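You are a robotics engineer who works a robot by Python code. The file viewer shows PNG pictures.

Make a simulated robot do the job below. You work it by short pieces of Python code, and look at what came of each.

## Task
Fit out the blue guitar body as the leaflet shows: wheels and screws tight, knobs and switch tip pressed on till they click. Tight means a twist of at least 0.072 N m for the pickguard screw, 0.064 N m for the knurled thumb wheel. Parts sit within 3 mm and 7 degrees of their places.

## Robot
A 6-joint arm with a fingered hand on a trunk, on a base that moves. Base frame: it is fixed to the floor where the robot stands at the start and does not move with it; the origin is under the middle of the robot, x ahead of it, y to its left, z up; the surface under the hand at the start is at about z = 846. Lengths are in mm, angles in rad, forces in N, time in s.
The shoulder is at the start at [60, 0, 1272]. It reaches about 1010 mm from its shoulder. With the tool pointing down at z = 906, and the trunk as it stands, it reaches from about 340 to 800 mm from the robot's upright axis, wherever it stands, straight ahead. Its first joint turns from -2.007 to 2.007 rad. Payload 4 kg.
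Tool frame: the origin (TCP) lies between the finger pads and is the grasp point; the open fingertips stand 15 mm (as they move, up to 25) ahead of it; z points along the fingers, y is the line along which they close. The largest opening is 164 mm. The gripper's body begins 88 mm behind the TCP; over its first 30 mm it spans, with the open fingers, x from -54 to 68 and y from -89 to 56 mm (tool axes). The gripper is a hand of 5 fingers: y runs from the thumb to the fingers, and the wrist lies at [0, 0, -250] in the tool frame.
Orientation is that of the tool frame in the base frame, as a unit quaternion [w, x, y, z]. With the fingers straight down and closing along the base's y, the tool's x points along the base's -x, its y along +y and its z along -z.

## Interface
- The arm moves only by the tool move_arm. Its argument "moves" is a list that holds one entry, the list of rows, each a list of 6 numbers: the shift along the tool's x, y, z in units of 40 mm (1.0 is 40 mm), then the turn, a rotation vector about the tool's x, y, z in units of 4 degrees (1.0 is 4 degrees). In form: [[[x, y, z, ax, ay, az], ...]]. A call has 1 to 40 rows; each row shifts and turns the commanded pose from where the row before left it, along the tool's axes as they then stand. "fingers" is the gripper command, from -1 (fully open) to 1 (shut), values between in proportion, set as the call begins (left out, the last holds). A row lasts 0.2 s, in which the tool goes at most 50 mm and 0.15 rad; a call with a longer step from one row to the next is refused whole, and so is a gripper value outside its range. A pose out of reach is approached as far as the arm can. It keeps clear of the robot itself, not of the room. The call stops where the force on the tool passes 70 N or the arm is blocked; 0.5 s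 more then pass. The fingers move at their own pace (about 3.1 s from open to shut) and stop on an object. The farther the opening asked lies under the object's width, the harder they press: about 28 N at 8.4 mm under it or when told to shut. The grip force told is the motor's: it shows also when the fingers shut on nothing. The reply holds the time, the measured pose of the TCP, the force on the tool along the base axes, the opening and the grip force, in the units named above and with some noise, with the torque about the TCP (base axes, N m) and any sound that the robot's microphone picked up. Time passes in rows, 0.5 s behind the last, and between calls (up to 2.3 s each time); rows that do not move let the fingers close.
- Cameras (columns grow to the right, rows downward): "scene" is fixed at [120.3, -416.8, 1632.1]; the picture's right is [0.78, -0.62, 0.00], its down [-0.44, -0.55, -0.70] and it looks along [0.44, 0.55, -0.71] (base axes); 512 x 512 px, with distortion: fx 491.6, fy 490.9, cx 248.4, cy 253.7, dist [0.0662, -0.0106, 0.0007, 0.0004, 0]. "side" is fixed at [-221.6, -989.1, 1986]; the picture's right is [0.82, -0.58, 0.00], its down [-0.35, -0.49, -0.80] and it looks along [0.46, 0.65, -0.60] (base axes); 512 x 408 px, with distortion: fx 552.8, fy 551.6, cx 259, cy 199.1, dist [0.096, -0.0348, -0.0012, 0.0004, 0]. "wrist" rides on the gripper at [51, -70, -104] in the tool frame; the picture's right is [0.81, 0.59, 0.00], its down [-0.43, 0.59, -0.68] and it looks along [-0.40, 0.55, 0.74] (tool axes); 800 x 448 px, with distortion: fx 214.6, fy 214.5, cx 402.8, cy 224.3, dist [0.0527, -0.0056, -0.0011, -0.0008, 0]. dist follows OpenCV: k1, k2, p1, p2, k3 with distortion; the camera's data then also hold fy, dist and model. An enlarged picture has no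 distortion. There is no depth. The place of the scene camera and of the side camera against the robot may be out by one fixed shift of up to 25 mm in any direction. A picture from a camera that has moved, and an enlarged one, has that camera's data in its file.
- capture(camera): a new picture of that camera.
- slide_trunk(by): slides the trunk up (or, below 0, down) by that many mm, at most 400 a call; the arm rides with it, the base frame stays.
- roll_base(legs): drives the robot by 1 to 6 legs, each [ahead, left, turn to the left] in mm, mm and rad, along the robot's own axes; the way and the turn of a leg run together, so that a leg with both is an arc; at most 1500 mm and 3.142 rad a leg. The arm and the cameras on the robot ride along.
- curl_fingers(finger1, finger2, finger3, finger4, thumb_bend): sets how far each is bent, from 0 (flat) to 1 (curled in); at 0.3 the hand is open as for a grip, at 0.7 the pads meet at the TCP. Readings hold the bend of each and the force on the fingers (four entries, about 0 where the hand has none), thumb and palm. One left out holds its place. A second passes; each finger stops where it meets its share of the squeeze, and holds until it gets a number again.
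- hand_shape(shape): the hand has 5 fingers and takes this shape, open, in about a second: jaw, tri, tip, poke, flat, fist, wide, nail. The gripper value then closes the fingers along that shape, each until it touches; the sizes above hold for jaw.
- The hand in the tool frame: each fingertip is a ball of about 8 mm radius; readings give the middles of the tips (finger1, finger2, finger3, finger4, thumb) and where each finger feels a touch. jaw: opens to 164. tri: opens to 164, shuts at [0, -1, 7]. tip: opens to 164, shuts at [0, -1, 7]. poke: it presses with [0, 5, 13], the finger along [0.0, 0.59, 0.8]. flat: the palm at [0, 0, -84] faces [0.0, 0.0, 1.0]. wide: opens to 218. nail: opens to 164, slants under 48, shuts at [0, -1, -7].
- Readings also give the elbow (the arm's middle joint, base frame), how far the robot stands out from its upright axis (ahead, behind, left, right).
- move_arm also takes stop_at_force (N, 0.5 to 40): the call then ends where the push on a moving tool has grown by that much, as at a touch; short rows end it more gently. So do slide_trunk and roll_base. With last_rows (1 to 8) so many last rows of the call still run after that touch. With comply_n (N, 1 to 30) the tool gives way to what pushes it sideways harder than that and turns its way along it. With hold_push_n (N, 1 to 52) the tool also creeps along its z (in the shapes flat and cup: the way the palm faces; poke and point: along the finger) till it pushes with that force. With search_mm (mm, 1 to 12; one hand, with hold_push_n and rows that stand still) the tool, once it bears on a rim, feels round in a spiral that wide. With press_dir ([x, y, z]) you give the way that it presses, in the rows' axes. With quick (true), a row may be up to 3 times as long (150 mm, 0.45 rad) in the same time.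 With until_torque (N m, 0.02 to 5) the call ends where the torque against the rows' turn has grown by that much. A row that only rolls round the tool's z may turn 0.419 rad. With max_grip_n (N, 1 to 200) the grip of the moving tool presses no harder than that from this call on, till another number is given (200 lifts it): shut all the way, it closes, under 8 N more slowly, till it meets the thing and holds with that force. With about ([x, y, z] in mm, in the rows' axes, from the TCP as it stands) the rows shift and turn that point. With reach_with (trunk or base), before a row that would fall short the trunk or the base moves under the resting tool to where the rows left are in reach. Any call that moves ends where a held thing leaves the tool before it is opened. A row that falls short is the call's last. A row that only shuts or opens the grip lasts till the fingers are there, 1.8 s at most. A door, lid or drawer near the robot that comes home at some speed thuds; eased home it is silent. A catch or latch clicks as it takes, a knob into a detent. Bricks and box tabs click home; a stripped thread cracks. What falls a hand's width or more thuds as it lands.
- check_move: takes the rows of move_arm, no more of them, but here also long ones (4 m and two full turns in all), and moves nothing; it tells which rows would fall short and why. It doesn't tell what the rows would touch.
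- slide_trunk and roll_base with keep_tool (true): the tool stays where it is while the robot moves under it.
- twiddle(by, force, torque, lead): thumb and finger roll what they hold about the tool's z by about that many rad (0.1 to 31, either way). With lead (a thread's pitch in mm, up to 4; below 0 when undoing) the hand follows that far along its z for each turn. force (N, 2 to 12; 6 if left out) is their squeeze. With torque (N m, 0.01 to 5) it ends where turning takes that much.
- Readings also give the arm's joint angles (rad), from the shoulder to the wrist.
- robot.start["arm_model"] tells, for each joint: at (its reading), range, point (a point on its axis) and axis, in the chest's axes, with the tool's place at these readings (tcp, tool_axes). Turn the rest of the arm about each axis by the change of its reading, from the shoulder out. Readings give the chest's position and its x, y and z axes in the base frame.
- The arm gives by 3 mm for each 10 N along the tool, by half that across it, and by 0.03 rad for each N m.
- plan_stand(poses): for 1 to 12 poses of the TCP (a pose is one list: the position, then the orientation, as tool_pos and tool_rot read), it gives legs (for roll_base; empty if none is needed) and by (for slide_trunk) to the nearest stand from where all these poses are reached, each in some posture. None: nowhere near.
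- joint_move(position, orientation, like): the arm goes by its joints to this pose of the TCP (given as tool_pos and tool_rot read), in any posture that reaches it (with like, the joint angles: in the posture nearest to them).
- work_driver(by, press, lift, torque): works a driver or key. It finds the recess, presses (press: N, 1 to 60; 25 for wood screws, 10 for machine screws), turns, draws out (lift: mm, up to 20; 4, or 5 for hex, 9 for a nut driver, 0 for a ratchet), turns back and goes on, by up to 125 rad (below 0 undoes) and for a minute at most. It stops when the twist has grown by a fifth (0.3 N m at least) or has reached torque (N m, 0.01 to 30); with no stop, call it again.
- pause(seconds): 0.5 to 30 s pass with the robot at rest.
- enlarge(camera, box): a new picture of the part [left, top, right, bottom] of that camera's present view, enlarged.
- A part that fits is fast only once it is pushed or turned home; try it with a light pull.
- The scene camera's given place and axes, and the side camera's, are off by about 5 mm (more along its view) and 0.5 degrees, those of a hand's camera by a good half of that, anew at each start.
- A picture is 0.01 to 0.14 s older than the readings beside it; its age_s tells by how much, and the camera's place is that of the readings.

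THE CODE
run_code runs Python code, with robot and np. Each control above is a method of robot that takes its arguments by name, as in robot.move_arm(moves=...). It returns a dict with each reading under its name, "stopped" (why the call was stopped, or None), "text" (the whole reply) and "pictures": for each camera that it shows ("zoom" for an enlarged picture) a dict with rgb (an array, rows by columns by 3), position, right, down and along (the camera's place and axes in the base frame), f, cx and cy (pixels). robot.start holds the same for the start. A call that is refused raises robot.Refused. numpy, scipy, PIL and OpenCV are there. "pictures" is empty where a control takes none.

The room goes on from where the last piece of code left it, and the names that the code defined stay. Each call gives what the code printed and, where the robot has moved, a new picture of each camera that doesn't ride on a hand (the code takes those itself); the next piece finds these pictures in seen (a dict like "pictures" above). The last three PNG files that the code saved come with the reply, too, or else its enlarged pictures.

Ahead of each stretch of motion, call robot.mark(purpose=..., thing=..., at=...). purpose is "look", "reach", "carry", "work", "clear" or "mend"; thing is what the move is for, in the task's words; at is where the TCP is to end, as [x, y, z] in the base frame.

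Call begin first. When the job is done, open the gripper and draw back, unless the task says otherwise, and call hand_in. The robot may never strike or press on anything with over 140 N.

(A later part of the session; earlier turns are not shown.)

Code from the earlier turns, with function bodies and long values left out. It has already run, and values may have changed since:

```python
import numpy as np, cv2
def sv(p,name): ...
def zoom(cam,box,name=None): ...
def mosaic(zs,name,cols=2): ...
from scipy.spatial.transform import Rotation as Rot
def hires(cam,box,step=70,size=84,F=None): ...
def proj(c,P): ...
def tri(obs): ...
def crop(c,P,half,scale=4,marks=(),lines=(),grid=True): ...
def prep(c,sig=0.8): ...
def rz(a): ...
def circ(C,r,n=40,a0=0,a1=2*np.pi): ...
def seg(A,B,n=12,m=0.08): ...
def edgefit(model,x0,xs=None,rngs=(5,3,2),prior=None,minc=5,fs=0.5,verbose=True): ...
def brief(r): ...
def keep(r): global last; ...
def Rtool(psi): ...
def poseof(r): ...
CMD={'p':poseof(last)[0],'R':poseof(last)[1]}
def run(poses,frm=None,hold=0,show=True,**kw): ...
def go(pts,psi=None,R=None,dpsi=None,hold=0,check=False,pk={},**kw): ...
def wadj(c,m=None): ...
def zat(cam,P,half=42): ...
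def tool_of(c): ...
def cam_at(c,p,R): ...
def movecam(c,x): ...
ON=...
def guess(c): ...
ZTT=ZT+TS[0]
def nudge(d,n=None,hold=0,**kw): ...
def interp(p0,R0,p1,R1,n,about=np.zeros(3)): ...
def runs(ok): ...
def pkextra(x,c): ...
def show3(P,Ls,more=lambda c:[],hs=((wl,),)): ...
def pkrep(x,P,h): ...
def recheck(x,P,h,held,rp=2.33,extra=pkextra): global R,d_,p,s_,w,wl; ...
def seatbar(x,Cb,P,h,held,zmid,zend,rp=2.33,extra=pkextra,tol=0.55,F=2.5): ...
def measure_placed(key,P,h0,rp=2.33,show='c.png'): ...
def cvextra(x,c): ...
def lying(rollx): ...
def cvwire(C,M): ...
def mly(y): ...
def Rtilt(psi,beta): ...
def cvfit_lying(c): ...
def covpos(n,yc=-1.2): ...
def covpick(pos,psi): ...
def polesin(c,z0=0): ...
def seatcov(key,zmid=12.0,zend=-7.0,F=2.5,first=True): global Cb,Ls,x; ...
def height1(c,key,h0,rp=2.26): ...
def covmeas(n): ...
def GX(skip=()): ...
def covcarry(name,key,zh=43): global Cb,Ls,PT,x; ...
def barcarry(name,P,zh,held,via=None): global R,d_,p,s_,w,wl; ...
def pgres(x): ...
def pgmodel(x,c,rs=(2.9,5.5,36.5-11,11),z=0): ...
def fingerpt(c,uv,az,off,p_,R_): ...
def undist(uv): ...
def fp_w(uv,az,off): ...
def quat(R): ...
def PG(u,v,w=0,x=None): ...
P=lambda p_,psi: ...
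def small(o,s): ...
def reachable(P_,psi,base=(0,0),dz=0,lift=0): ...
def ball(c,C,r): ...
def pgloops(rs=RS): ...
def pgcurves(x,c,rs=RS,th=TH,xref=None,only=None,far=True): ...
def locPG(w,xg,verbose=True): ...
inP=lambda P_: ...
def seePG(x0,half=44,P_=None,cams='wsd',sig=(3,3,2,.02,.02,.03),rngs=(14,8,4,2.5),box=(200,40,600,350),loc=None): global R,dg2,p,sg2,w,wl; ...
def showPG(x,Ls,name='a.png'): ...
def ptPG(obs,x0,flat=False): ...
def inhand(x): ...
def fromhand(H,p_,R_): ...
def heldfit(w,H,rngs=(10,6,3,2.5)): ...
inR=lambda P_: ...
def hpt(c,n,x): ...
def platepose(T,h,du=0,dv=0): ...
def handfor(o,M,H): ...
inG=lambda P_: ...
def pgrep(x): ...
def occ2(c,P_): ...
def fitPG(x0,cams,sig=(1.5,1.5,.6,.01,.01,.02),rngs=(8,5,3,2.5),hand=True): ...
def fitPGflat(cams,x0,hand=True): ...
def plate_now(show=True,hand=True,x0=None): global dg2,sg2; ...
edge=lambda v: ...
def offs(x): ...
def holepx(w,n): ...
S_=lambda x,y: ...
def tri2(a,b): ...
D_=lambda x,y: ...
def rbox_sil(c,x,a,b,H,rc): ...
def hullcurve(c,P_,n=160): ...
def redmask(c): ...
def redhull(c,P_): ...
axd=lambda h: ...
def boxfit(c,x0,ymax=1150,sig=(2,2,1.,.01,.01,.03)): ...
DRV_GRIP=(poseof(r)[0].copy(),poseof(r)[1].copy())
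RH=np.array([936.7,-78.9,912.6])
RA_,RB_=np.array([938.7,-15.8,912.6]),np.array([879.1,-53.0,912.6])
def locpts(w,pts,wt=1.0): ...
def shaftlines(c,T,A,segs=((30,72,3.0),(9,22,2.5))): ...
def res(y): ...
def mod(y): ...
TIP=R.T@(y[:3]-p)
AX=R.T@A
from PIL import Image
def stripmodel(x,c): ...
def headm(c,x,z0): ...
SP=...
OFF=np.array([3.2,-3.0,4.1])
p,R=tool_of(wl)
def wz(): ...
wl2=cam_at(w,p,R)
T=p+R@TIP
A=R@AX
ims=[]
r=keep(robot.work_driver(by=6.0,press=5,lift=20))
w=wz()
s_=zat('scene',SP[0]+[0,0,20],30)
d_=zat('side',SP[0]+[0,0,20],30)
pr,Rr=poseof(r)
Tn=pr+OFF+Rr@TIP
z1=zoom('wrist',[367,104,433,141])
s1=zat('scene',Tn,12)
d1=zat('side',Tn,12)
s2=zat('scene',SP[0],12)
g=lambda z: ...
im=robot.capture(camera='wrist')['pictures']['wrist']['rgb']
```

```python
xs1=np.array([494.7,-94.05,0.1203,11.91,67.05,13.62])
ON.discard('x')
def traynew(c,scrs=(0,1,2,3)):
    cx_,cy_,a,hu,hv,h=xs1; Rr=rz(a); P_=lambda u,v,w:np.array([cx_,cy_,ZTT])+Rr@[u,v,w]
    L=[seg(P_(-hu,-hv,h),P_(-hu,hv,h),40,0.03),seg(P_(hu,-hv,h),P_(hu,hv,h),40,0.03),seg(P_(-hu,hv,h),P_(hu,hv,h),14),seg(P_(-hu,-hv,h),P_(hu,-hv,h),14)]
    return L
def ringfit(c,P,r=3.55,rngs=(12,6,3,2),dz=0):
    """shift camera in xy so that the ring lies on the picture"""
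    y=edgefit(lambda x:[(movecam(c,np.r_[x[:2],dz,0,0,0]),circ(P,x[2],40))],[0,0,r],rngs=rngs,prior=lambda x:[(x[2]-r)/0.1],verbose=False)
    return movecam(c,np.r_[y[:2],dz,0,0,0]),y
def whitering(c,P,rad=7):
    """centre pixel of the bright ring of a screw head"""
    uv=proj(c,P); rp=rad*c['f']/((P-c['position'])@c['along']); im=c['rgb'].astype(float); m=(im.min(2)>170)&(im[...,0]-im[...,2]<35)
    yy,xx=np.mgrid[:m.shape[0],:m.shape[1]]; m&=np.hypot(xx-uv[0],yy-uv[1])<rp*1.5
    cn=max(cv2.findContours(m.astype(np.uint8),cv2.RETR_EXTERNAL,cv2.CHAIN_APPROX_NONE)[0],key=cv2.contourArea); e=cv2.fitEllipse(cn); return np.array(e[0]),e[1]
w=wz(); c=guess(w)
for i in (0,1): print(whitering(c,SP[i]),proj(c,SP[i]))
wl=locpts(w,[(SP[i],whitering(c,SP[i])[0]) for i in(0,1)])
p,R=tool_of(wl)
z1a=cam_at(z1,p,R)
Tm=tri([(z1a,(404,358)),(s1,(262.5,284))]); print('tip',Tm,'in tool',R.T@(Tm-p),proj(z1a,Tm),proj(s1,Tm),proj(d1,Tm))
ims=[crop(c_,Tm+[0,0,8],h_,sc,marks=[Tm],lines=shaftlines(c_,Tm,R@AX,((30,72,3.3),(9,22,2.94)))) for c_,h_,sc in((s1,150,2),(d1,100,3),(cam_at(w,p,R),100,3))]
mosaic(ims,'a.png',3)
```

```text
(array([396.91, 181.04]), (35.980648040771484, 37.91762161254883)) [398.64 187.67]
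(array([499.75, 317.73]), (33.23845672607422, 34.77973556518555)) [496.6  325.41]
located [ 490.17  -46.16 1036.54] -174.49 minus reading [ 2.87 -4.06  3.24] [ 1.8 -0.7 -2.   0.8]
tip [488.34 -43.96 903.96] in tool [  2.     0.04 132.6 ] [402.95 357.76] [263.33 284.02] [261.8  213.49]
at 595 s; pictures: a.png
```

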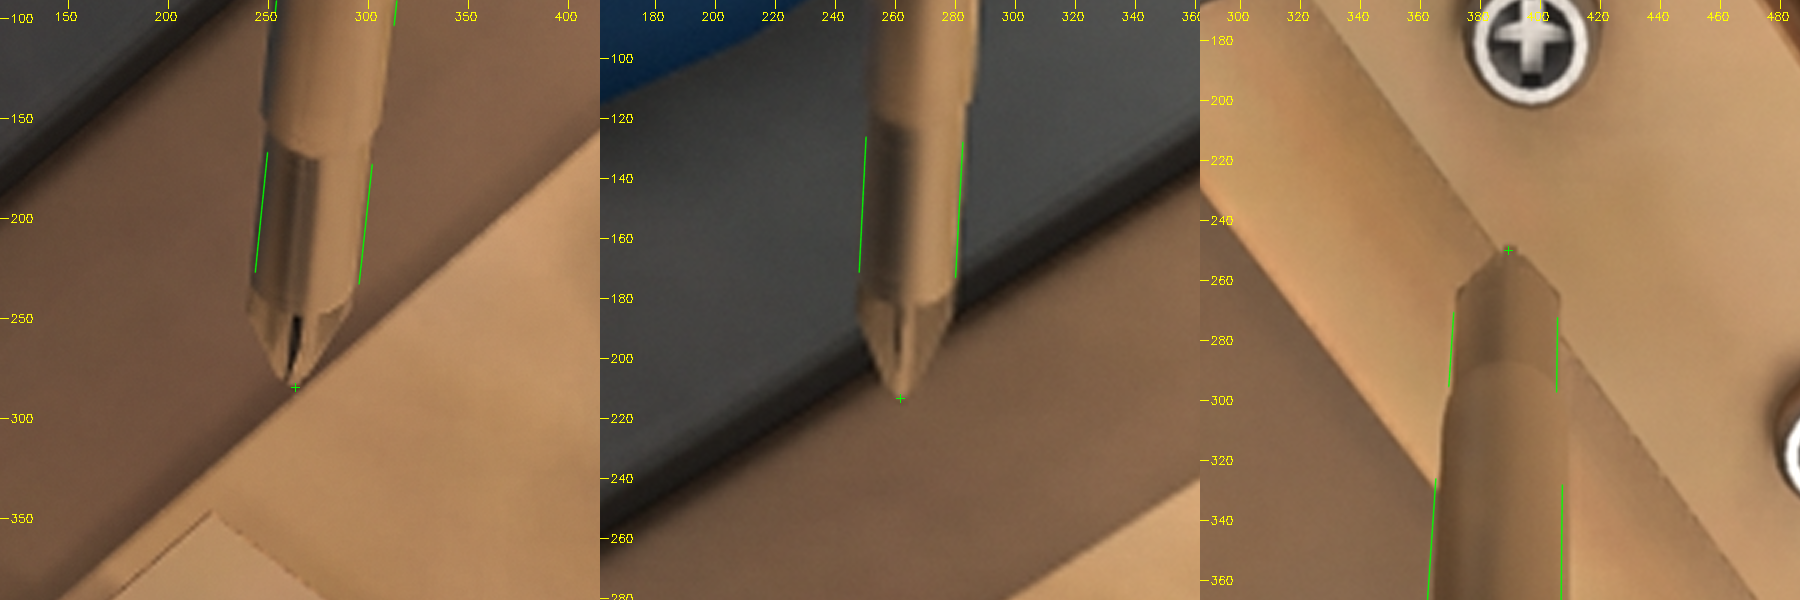

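```python
print(AX.tolist())
s_=zat('scene',Tm+[0,0,30],30); d_=zat('side',Tm+[0,0,30],30); wl2=cam_at(w,p,R)
SEGS=((30,70,3.3),(9,22,2.94))
def axfit(cams,T0,A0):
    def mod(x):
        T=T0+np.r_[x[:2],0]; A=A0+np.r_[x[2:4],0]; A/=np.linalg.norm(A); return [(c_,l) for c_ in cams for l in shaftlines(c_,T,A,SEGS)]
    x=edgefit(mod,np.zeros(4),xs=[1,1,.01,.01],rngs=(6,4,2.5),prior=lambda x:np.r_[x[:2]/0.4,x[2:]/0.01]); A=A0+np.r_[x[2:4],0]
    return T0+np.r_[x[:2],0],A/np.linalg.norm(A)
T,A=axfit([s_,d_,wl2],Tm,R@AX); print(T,A.tolist(),'tool',R.T@(T-p),(R.T@A).tolist())
TIP=R.T@(T-p)-[0,0,0.8]; AX=R.T@A
def Rup(psi):
    R0=Rtool(psi); a=R0@AX; return Rot.from_rotvec(np.cross(a,[0,0,1.])).as_matrix()@R0
Rn=Rup(-174.3); print((Rn@AX).tolist(),Rn[:,2].tolist())
OFF=np.array([2.9,-4.0,3.5])
CMD['p'],CMD['R']=poseof(last)[0]+OFF,poseof(last)[1]
tgt=SP[0]+[0,0,2.5]-Rn@TIP
robot.mark(purpose='mend',thing='pickguard screw',at=(tgt-OFF+[0,0,-6]).tolist())
r=run(interp(CMD['p'],CMD['R'],tgt,Rn,6,about=TIP),hold=1)
w=wz(); s1=zat('scene',SP[0],12); d1=zat('side',SP[0],12)
mosaic([crop(s1,SP[0]+[0,0,4],120,2.5,marks=[SP[0]]),crop(d1,SP[0]+[0,0,4],75,4,marks=[SP[0]]),crop(w,(392,235),75,4)],'a.png',3)
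```

```text
[-0.0006360162933504621, -0.0038267057564057923, -0.9999924758748582]
edgefit n 288 med|r| 0.22 inl 0.98
[488.91 -43.08 903.96] [0.04162150376832759, -0.0020293066043904615, 0.9991313889267859] tool [  2.65  -0.77 132.59] [0.01405970511739525, -0.012171443242041648, -0.9998270753792465]
[7.367861188876956e-07, 7.786566938740671e-07, 0.9999999999994253] [0.012780586533540252, 0.013506890264136802, -0.9998270953136104]
t 597.0 pos [482.4 -42.7 997.8] psi -174.4 z-axis [0.015, 0.011, -1.0] F [-1.2, -0.6, -2.7] T [-0.01, 0.03, 0.03] gap 42.4 grip 28.1 stopped: None
at 597 s; pictures: scene, side, a.png
```

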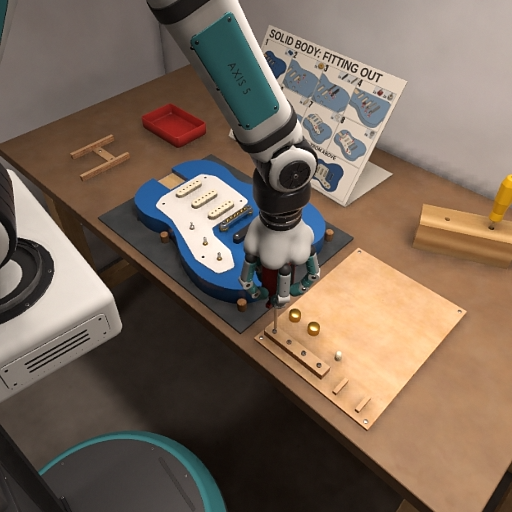

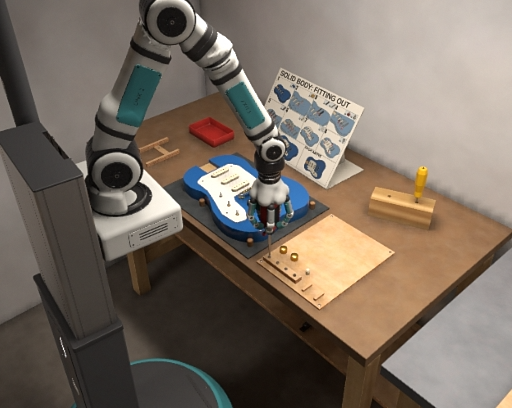

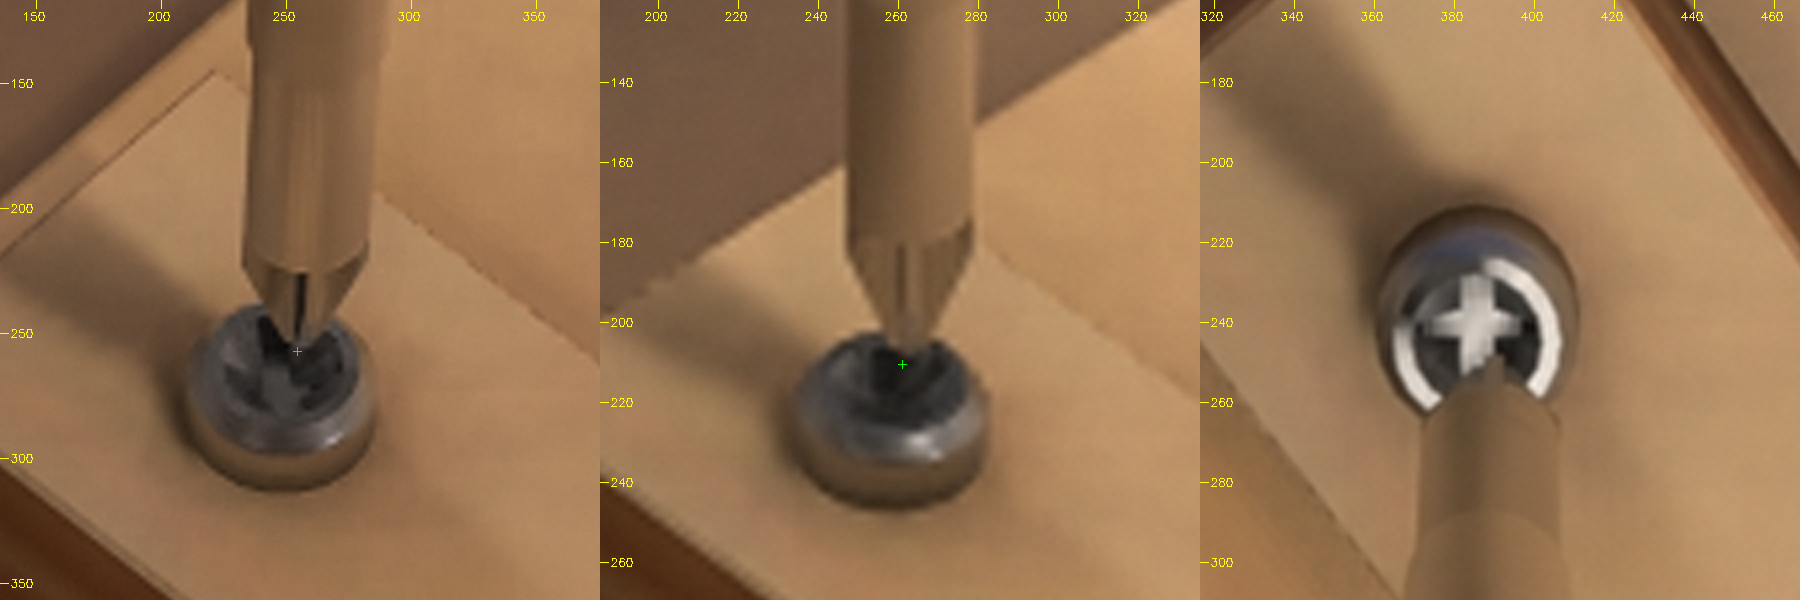

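```python
q=CMD['p']+[0,0.7,0]; Rk=CMD['R']
r=run([(q-[0,0,d],Rk) for d in (1,2.5,4,5,6,7,8)],hold=2,stop_at_force=3.5); print(r.get('mean force'),r.get('sound')); CMD['R']=Rk
def three(P_,name='a.png',up=4):
    global w,s1,d1
    w=wz(); s1=zat('scene',P_+[0,0,up],12); d1=zat('side',P_+[0,0,up],12)
    mosaic([crop(s1,P_+[0,0,up],120,2.5,marks=[P_]),crop(d1,P_+[0,0,up],75,4,marks=[P_]),crop(w,(392,235),75,4)],name,3)
three(SP[0])
```

```text
t 599.0 pos [482.3 -42.  991.5] psi -174.4 z-axis [0.015, 0.011, -1.0] F [-0.5, 0.0, -4.2] T [-0.02, -0.02, -0.02] gap 42.4 grip 28.1 stopped: stopped in row 8: the force on the tool changed by as much as was asked; the commanded pose now lies on the row's line, as far along as the tool got
None None
at 599 s; pictures: scene, side, a.png
```

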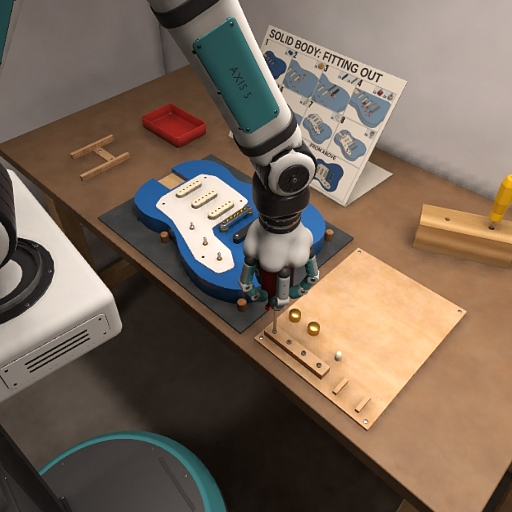

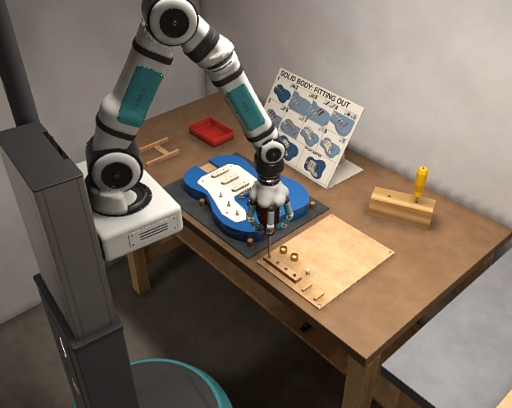

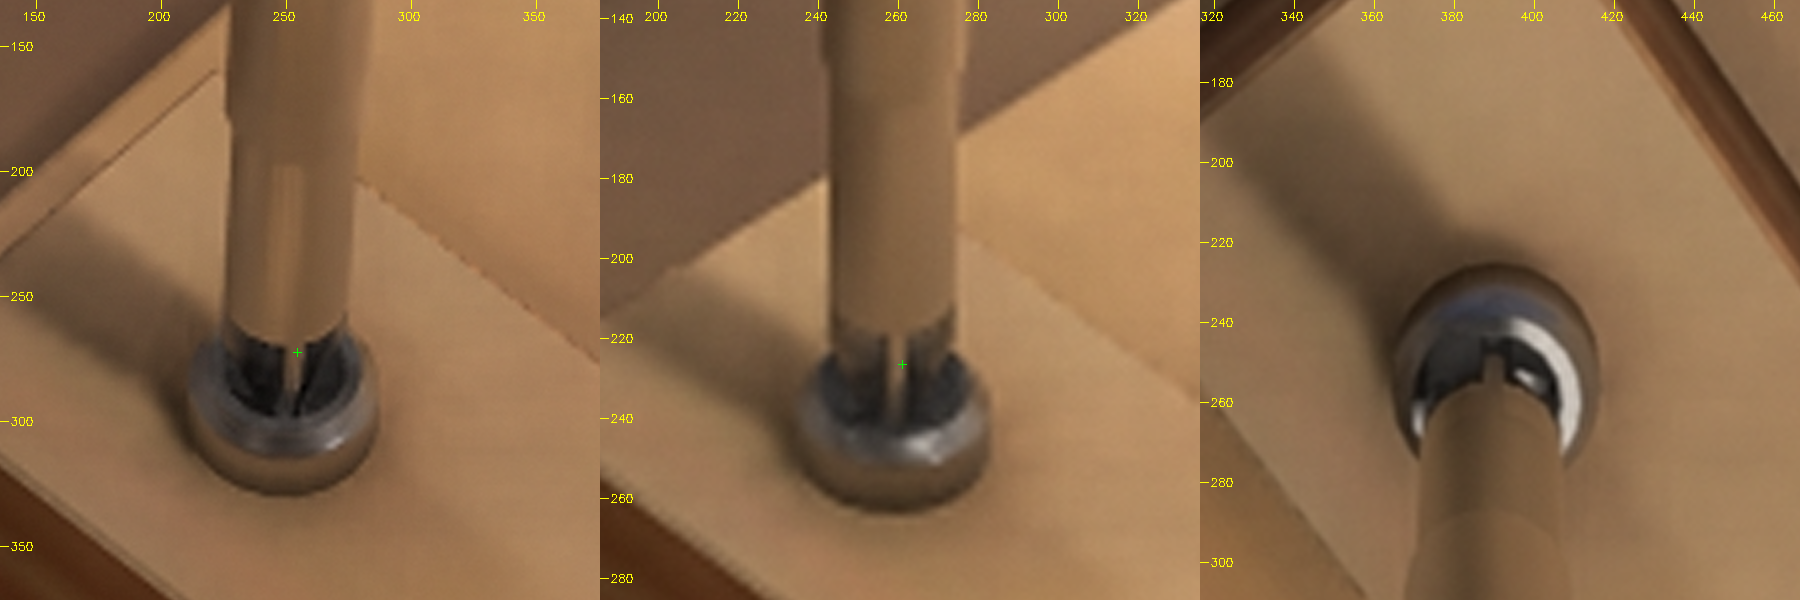

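```python
r=nudge([0,0,-1.0],n=1,hold=3); print(r.get('mean force'),r.get('sound'))
r=nudge([0,0,7],n=5,hold=3); print(r.get('mean force'),r.get('sound'))
three(SP[0])
```

```text
t 600.0 pos [482.5 -42.2 991.3] psi -174.4 z-axis [0.013, 0.013, -1.0] F [-0.5, -0.6, -0.4] T [0.01, 0.01, -0.01] gap 42.4 grip 27.7 stopped: None
[-0.12, 0.32, -1.27] None
t 601.7 pos [482.  -41.5 998.9] psi -174.4 z-axis [0.015, 0.011, -1.0] F [0.8, -1.2, -3.2] T [0.01, 0.02, 0.01] gap 42.4 grip 27.6 stopped: None
[0.41, -0.06, -3.24] None
at 602 s; pictures: scene, side, a.png
```

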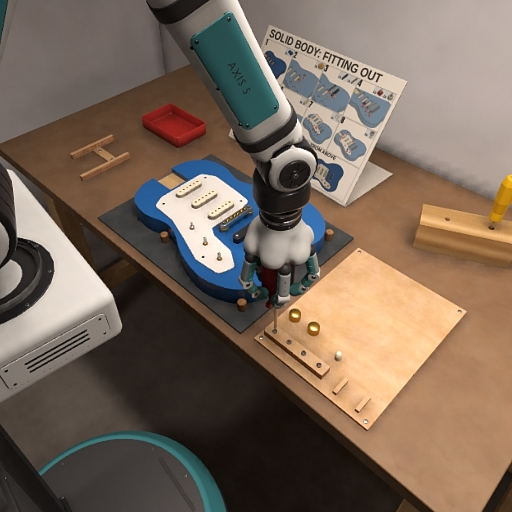

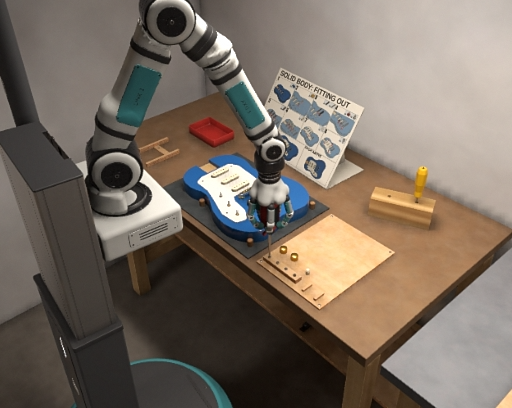

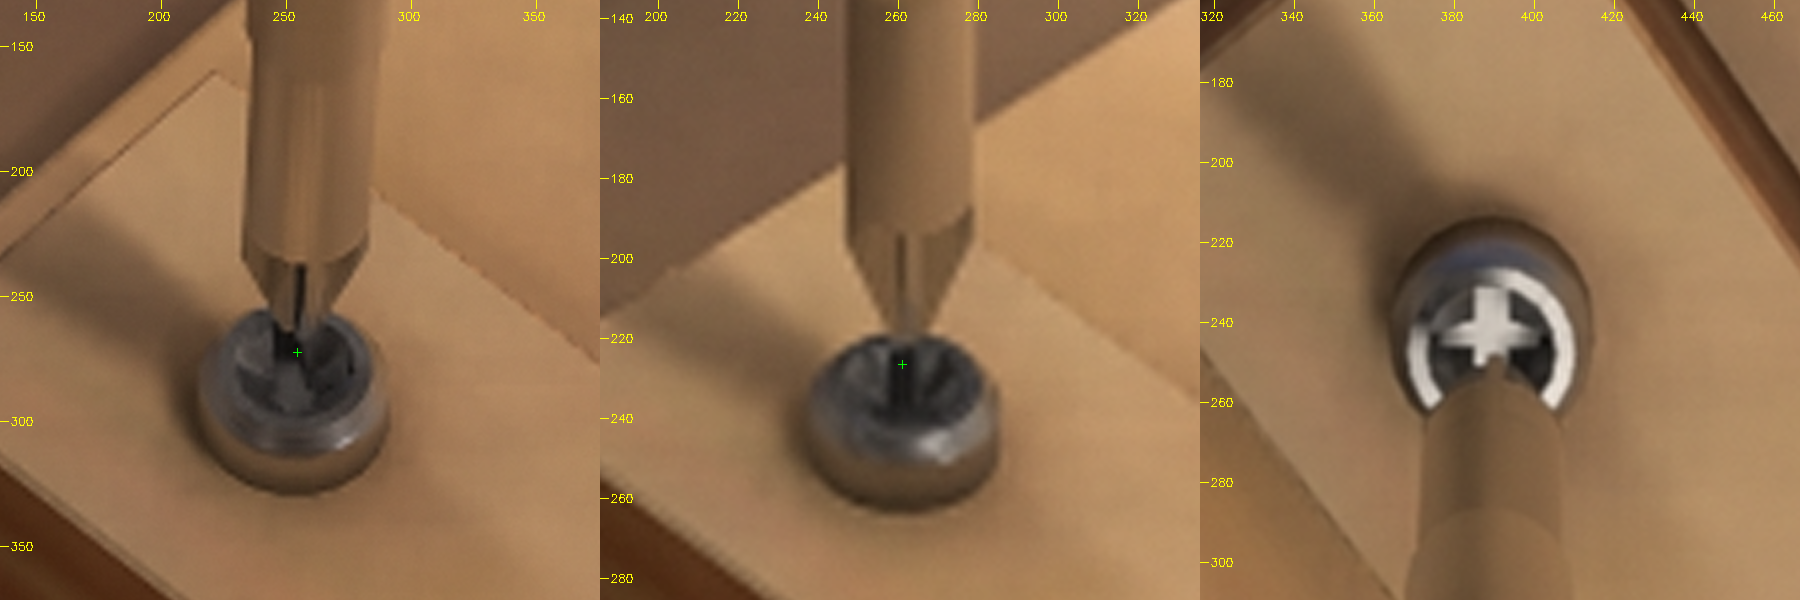

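```python
print(CMD['p'])
r=nudge([0,0,-8.3],n=5,hold=3,stop_at_force=8); print(r.get('mean force'),r.get('sound')); CMD['R']=Rk; print(CMD['p'])
three(SP[0])
z2=zoom('wrist',[385,120,418,138]); sv(z2,'b.png')
```

```text
[482.3 -42.  997.5]
t 603.8 pos [483.2 -42.  992.3] psi -174.4 z-axis [0.013, 0.011, -1.0] F [-0.5, -0.2, -3.7] T [0.0, 0.0, 0.0] gap 42.3 grip 28.0 stopped: stopped in row 8: the force on the tool changed by as much as was asked; the commanded pose now lies on the row's line, as far along as the tool got
[0.14, -0.3, 3.63] None
[483.2 -42.  992.3]
at 604 s; pictures: scene, side, a.png, b.png
```

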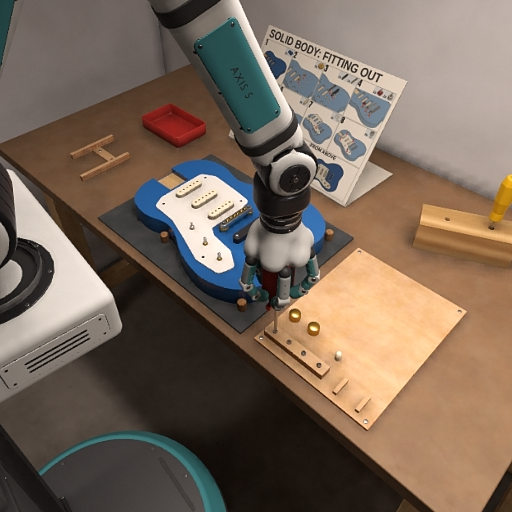

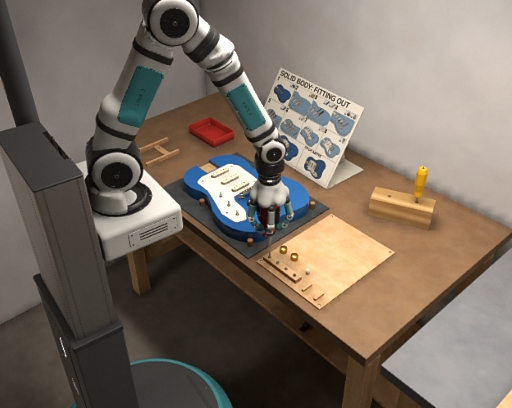

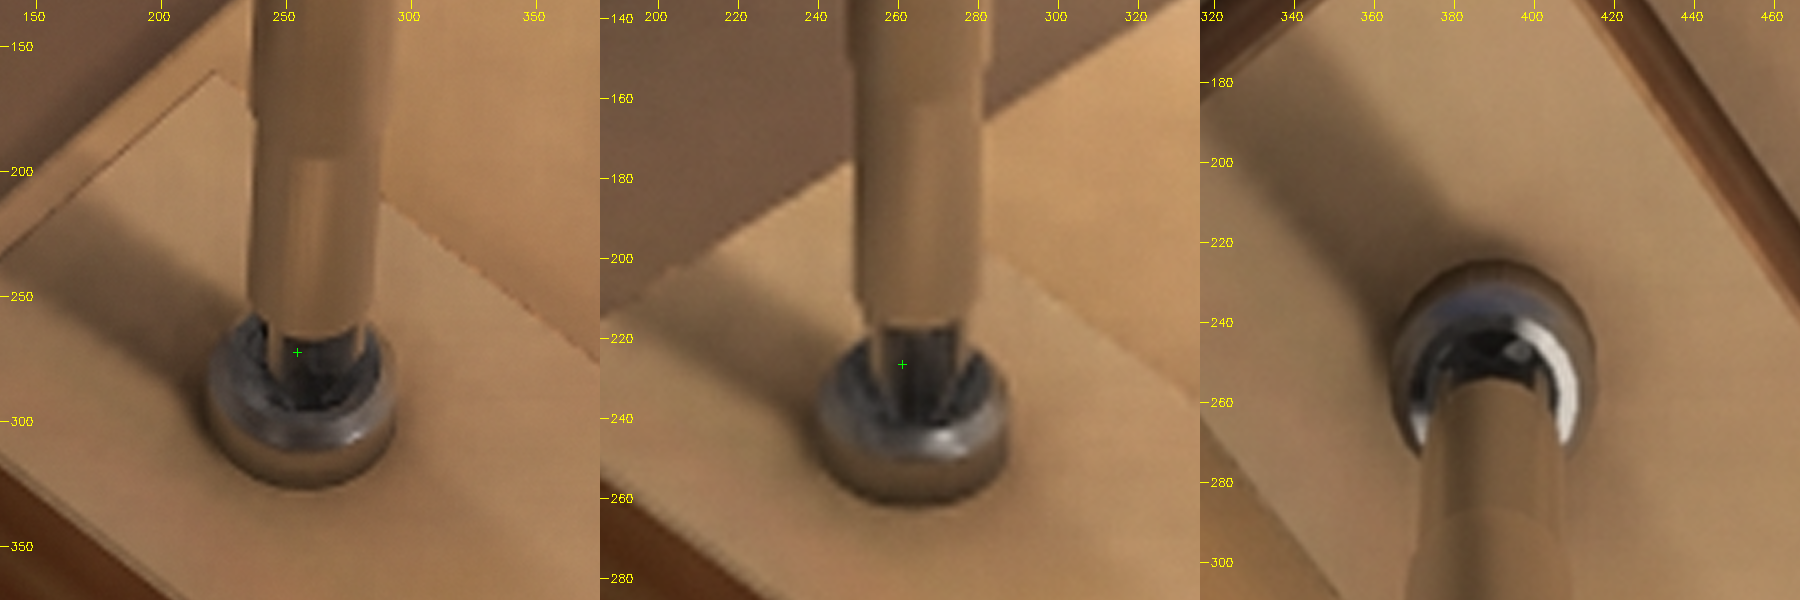

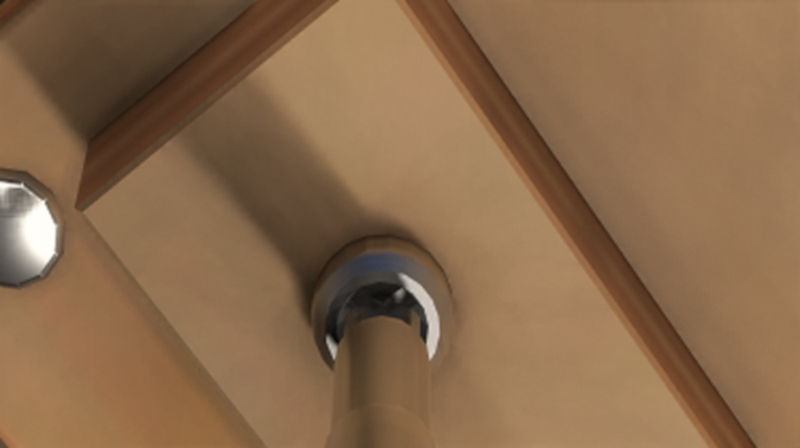

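```python
s_prev=s1
r=nudge([0,0,2.0],n=2,hold=3); print(r.get('mean force'),r.get('sound'))
three(SP[0])
```

```text
t 604.9 pos [483.4 -41.5 993.4] psi -174.4 z-axis [0.015, 0.011, -1.0] F [0.5, -0.3, -3.7] T [-0.02, -0.02, -0.01] gap 42.4 grip 27.8 stopped: None
[-0.1, 0.01, -3.17] None
at 605 s; pictures: scene, side, a.png
```

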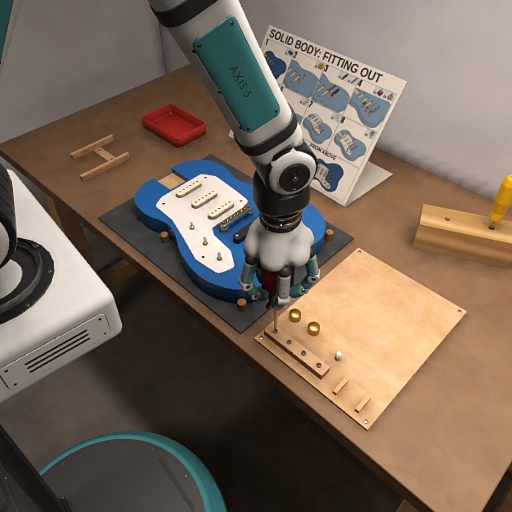

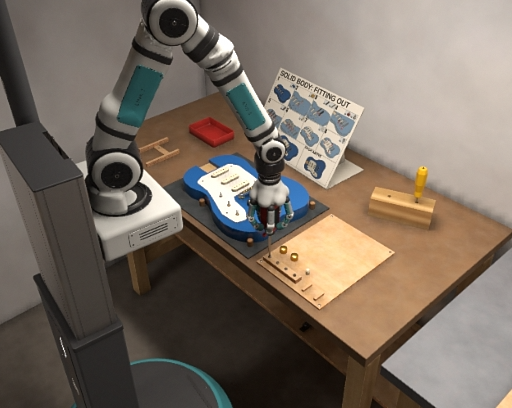

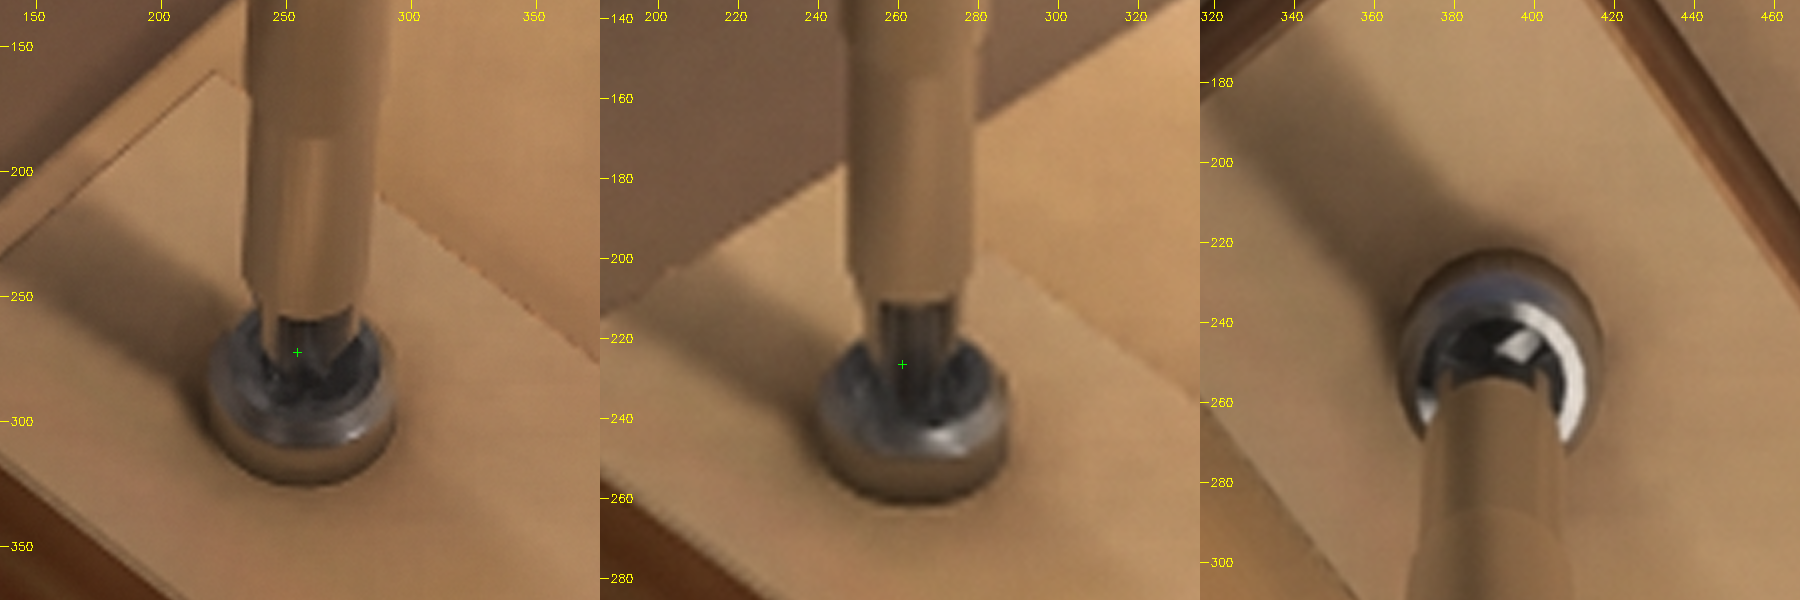

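```python
h=hires('scene',[415,165,511,275]); sv(h,'a.png')
h2=hires('side',[365,155,445,235]); sv(h2,'b.png')
h3=hires('scene',[60,90,215,190]); sv(h3,'c.png')
```

```text
at 605 s; pictures: a.png, b.png, c.png
```

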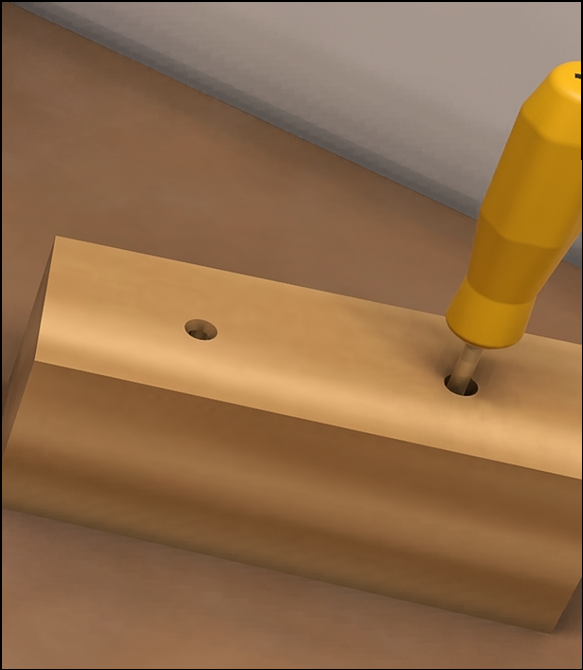

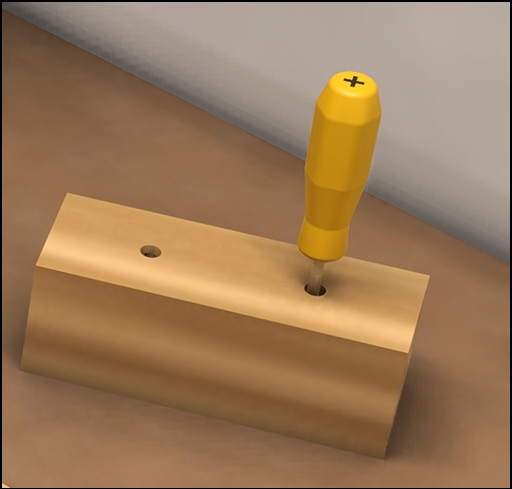

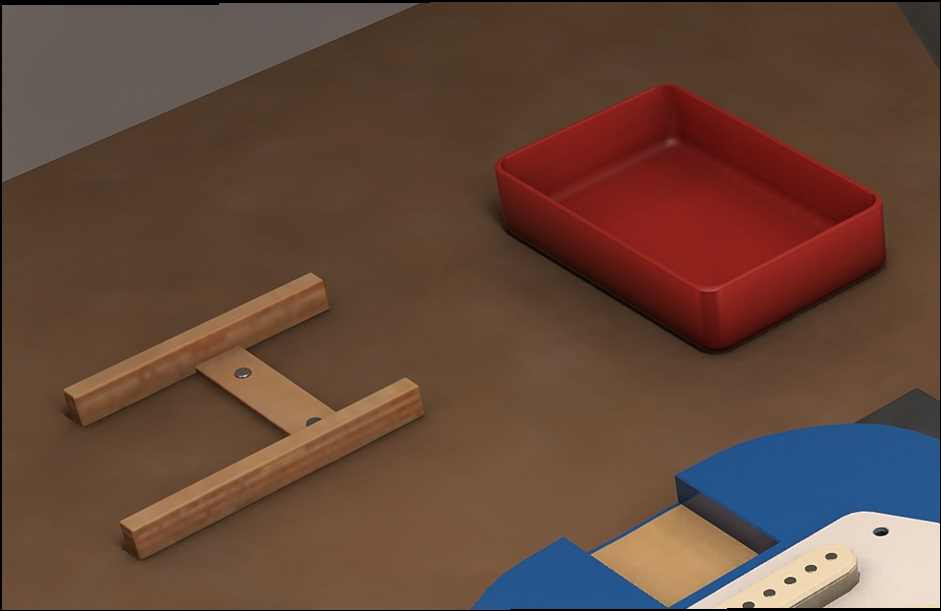

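```python
r=nudge([-0.4,0,-4.4],n=3,hold=4); print(r.get('mean force'),r.get('sound'))
three(SP[0],'b.png')
r=nudge([0,0,4.6],n=10,hold=2); print(r.get('mean force'),r.get('sound'))
three(SP[0])
```

```text
t 606.4 pos [482.3 -43.1 991.2] psi -174.1 z-axis [0.017, 0.013, -1.0] F [-0.2, 0.2, 6.0] T [0.01, -0.04, 0.03] gap 42.4 grip 27.6 stopped: None
[0.34, -0.15, 4.62] None
t 609.7 pos [482.2 -42.7 995.1] psi -174.3 z-axis [0.015, 0.013, -1.0] F [1.1, 0.8, -4.1] T [0.01, 0.02, -0.05] gap 42.3 grip 28.6 stopped: None
[0.15, -0.24, -3.58] None
at 610 s; pictures: scene, side, b.png, a.png
```

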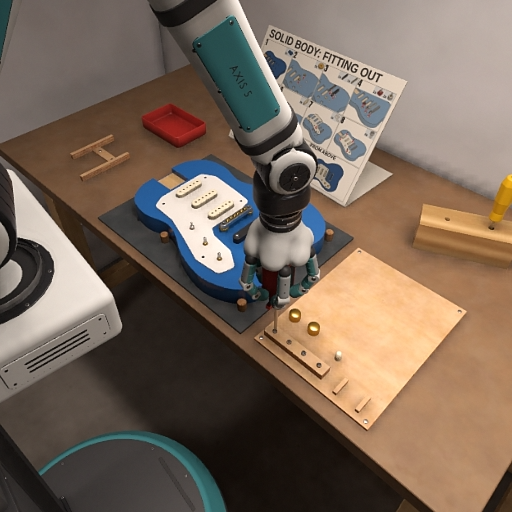

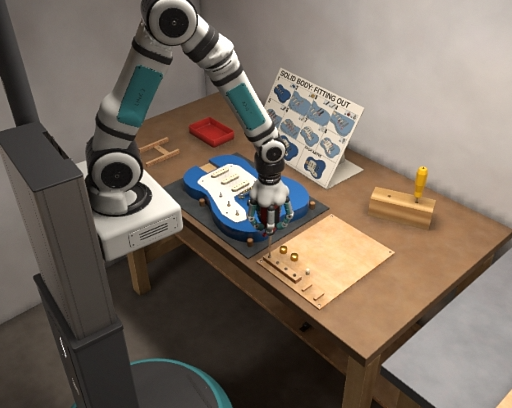

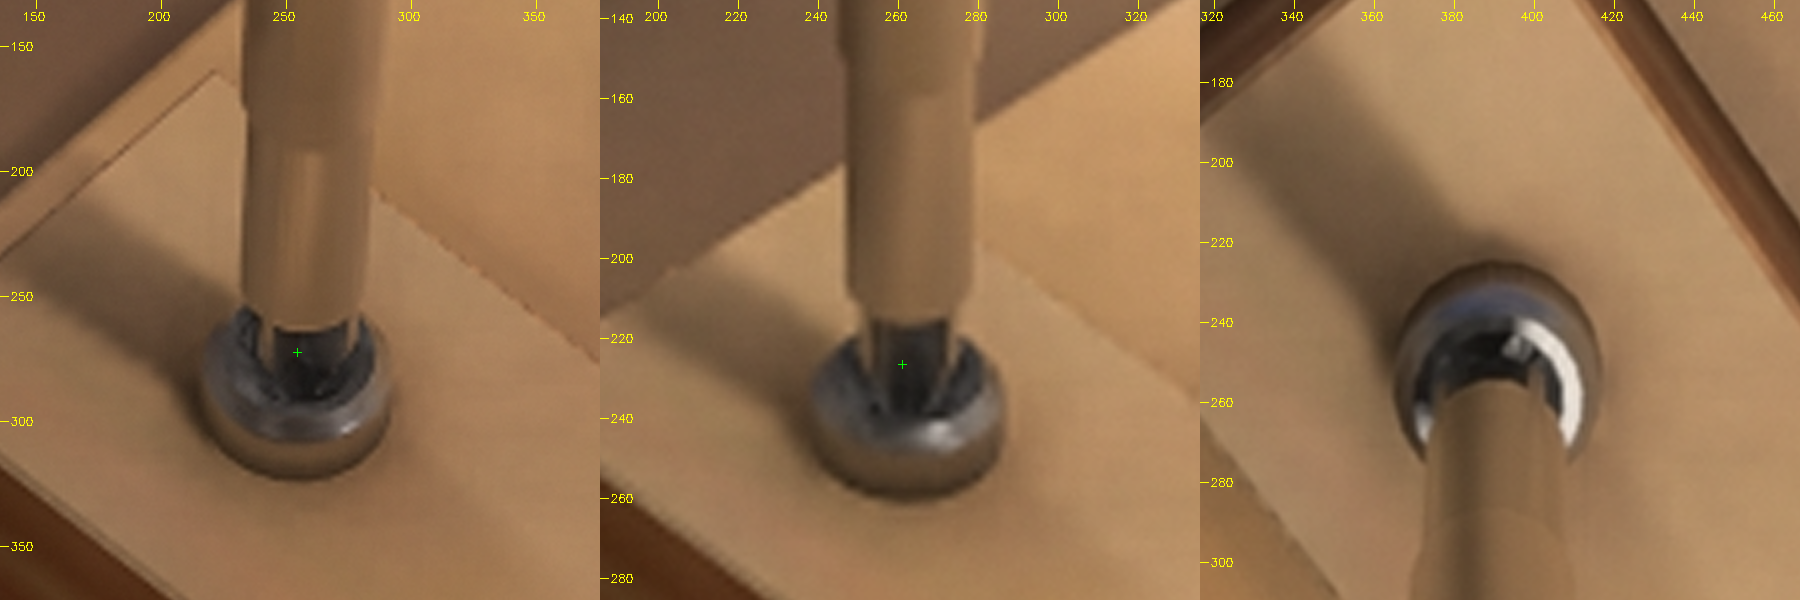

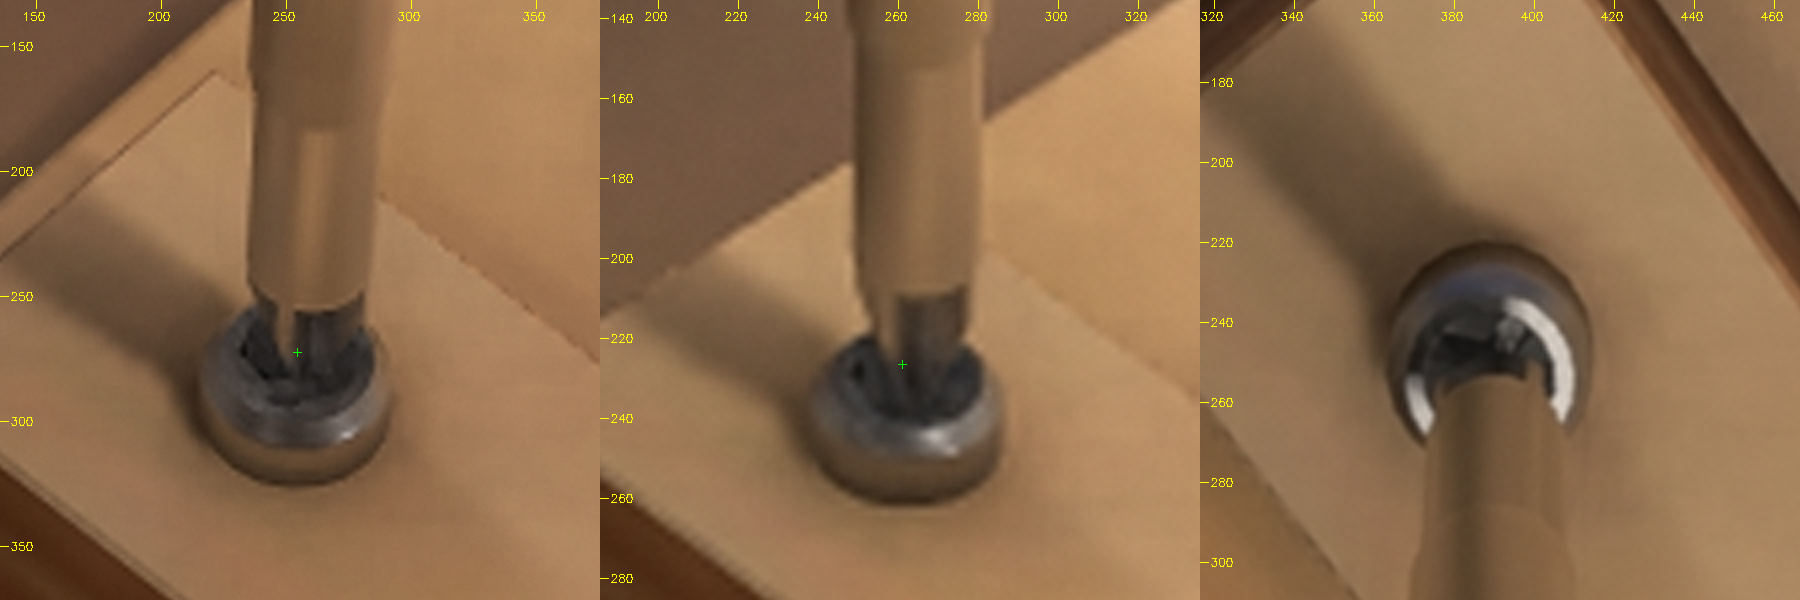

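```python
print(RH,DRV_GRIP,RA_,RB_)
Rn=Rup(-164)
CMD['p']=poseof(last)[0]+OFF
tgt=RH+[0,0,17]-Rn@TIP
robot.mark(purpose='mend',thing='electric driver',at=(tgt-OFF).tolist())
t0=tgt-[114,0,0]
r=go([CMD['p']+[0,0,45],t0],R=Rn,pk=dict(v=42,blend=30,turn=(0.15,0.9)))
if not r['stopped']:
    pb=poseof(r)[0]
    r=keep(robot.roll_base(legs=[[114,0,0]])); brief(r); print(r['robot x, y, heading'])
    OFF=np.array([4.0,-3.2,3.8]); CMD['p']=poseof(r)[0]+OFF
w=wz(); s1=zat('scene',RH+[0,0,12],20); d1=zat('side',RH+[0,0,12],20)
p,R=poseof(last); T=p+OFF+R@TIP; print(T)
mosaic([crop(s1,RH+[0,0,12],150,2,marks=[RH,T]),crop(d1,RH+[0,0,12],100,3,marks=[RH,T]),crop(guess(w),(392,215),100,3,marks=[RH,T])],'a.png',3)
```

```text
[936.7 -78.9 912.6] (array([929.1, -77.1, 977. ]), array([[ 0.85,  0.53,  0.  ],
       [ 0.53, -0.85, -0.  ],
       [-0.  ,  0.  , -1.  ]])) [938.7 -15.8 912.6] [879.1 -53.  912.6]
t 612.6 pos [ 815.6  -78.1 1057.1] psi -164.0 z-axis [0.013, 0.01, -1.0] F [-0.3, 0.1, -3.9] T [-0.01, 0.02, -0.02] gap 42.0 grip 28.1 stopped: None
t 614.4 pos [ 930.7  -78.3 1056.9] psi -164.0 z-axis [0.013, 0.01, -1.0] F [0.2, 0.5, -3.7] T [0.0, 0.02, 0.01] gap 42.0 grip 28.1 stopped: None
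[174.8, 73.5, -0.008]
[938.72 -78.73 928.97]
at 614 s; pictures: scene, side, a.png
```

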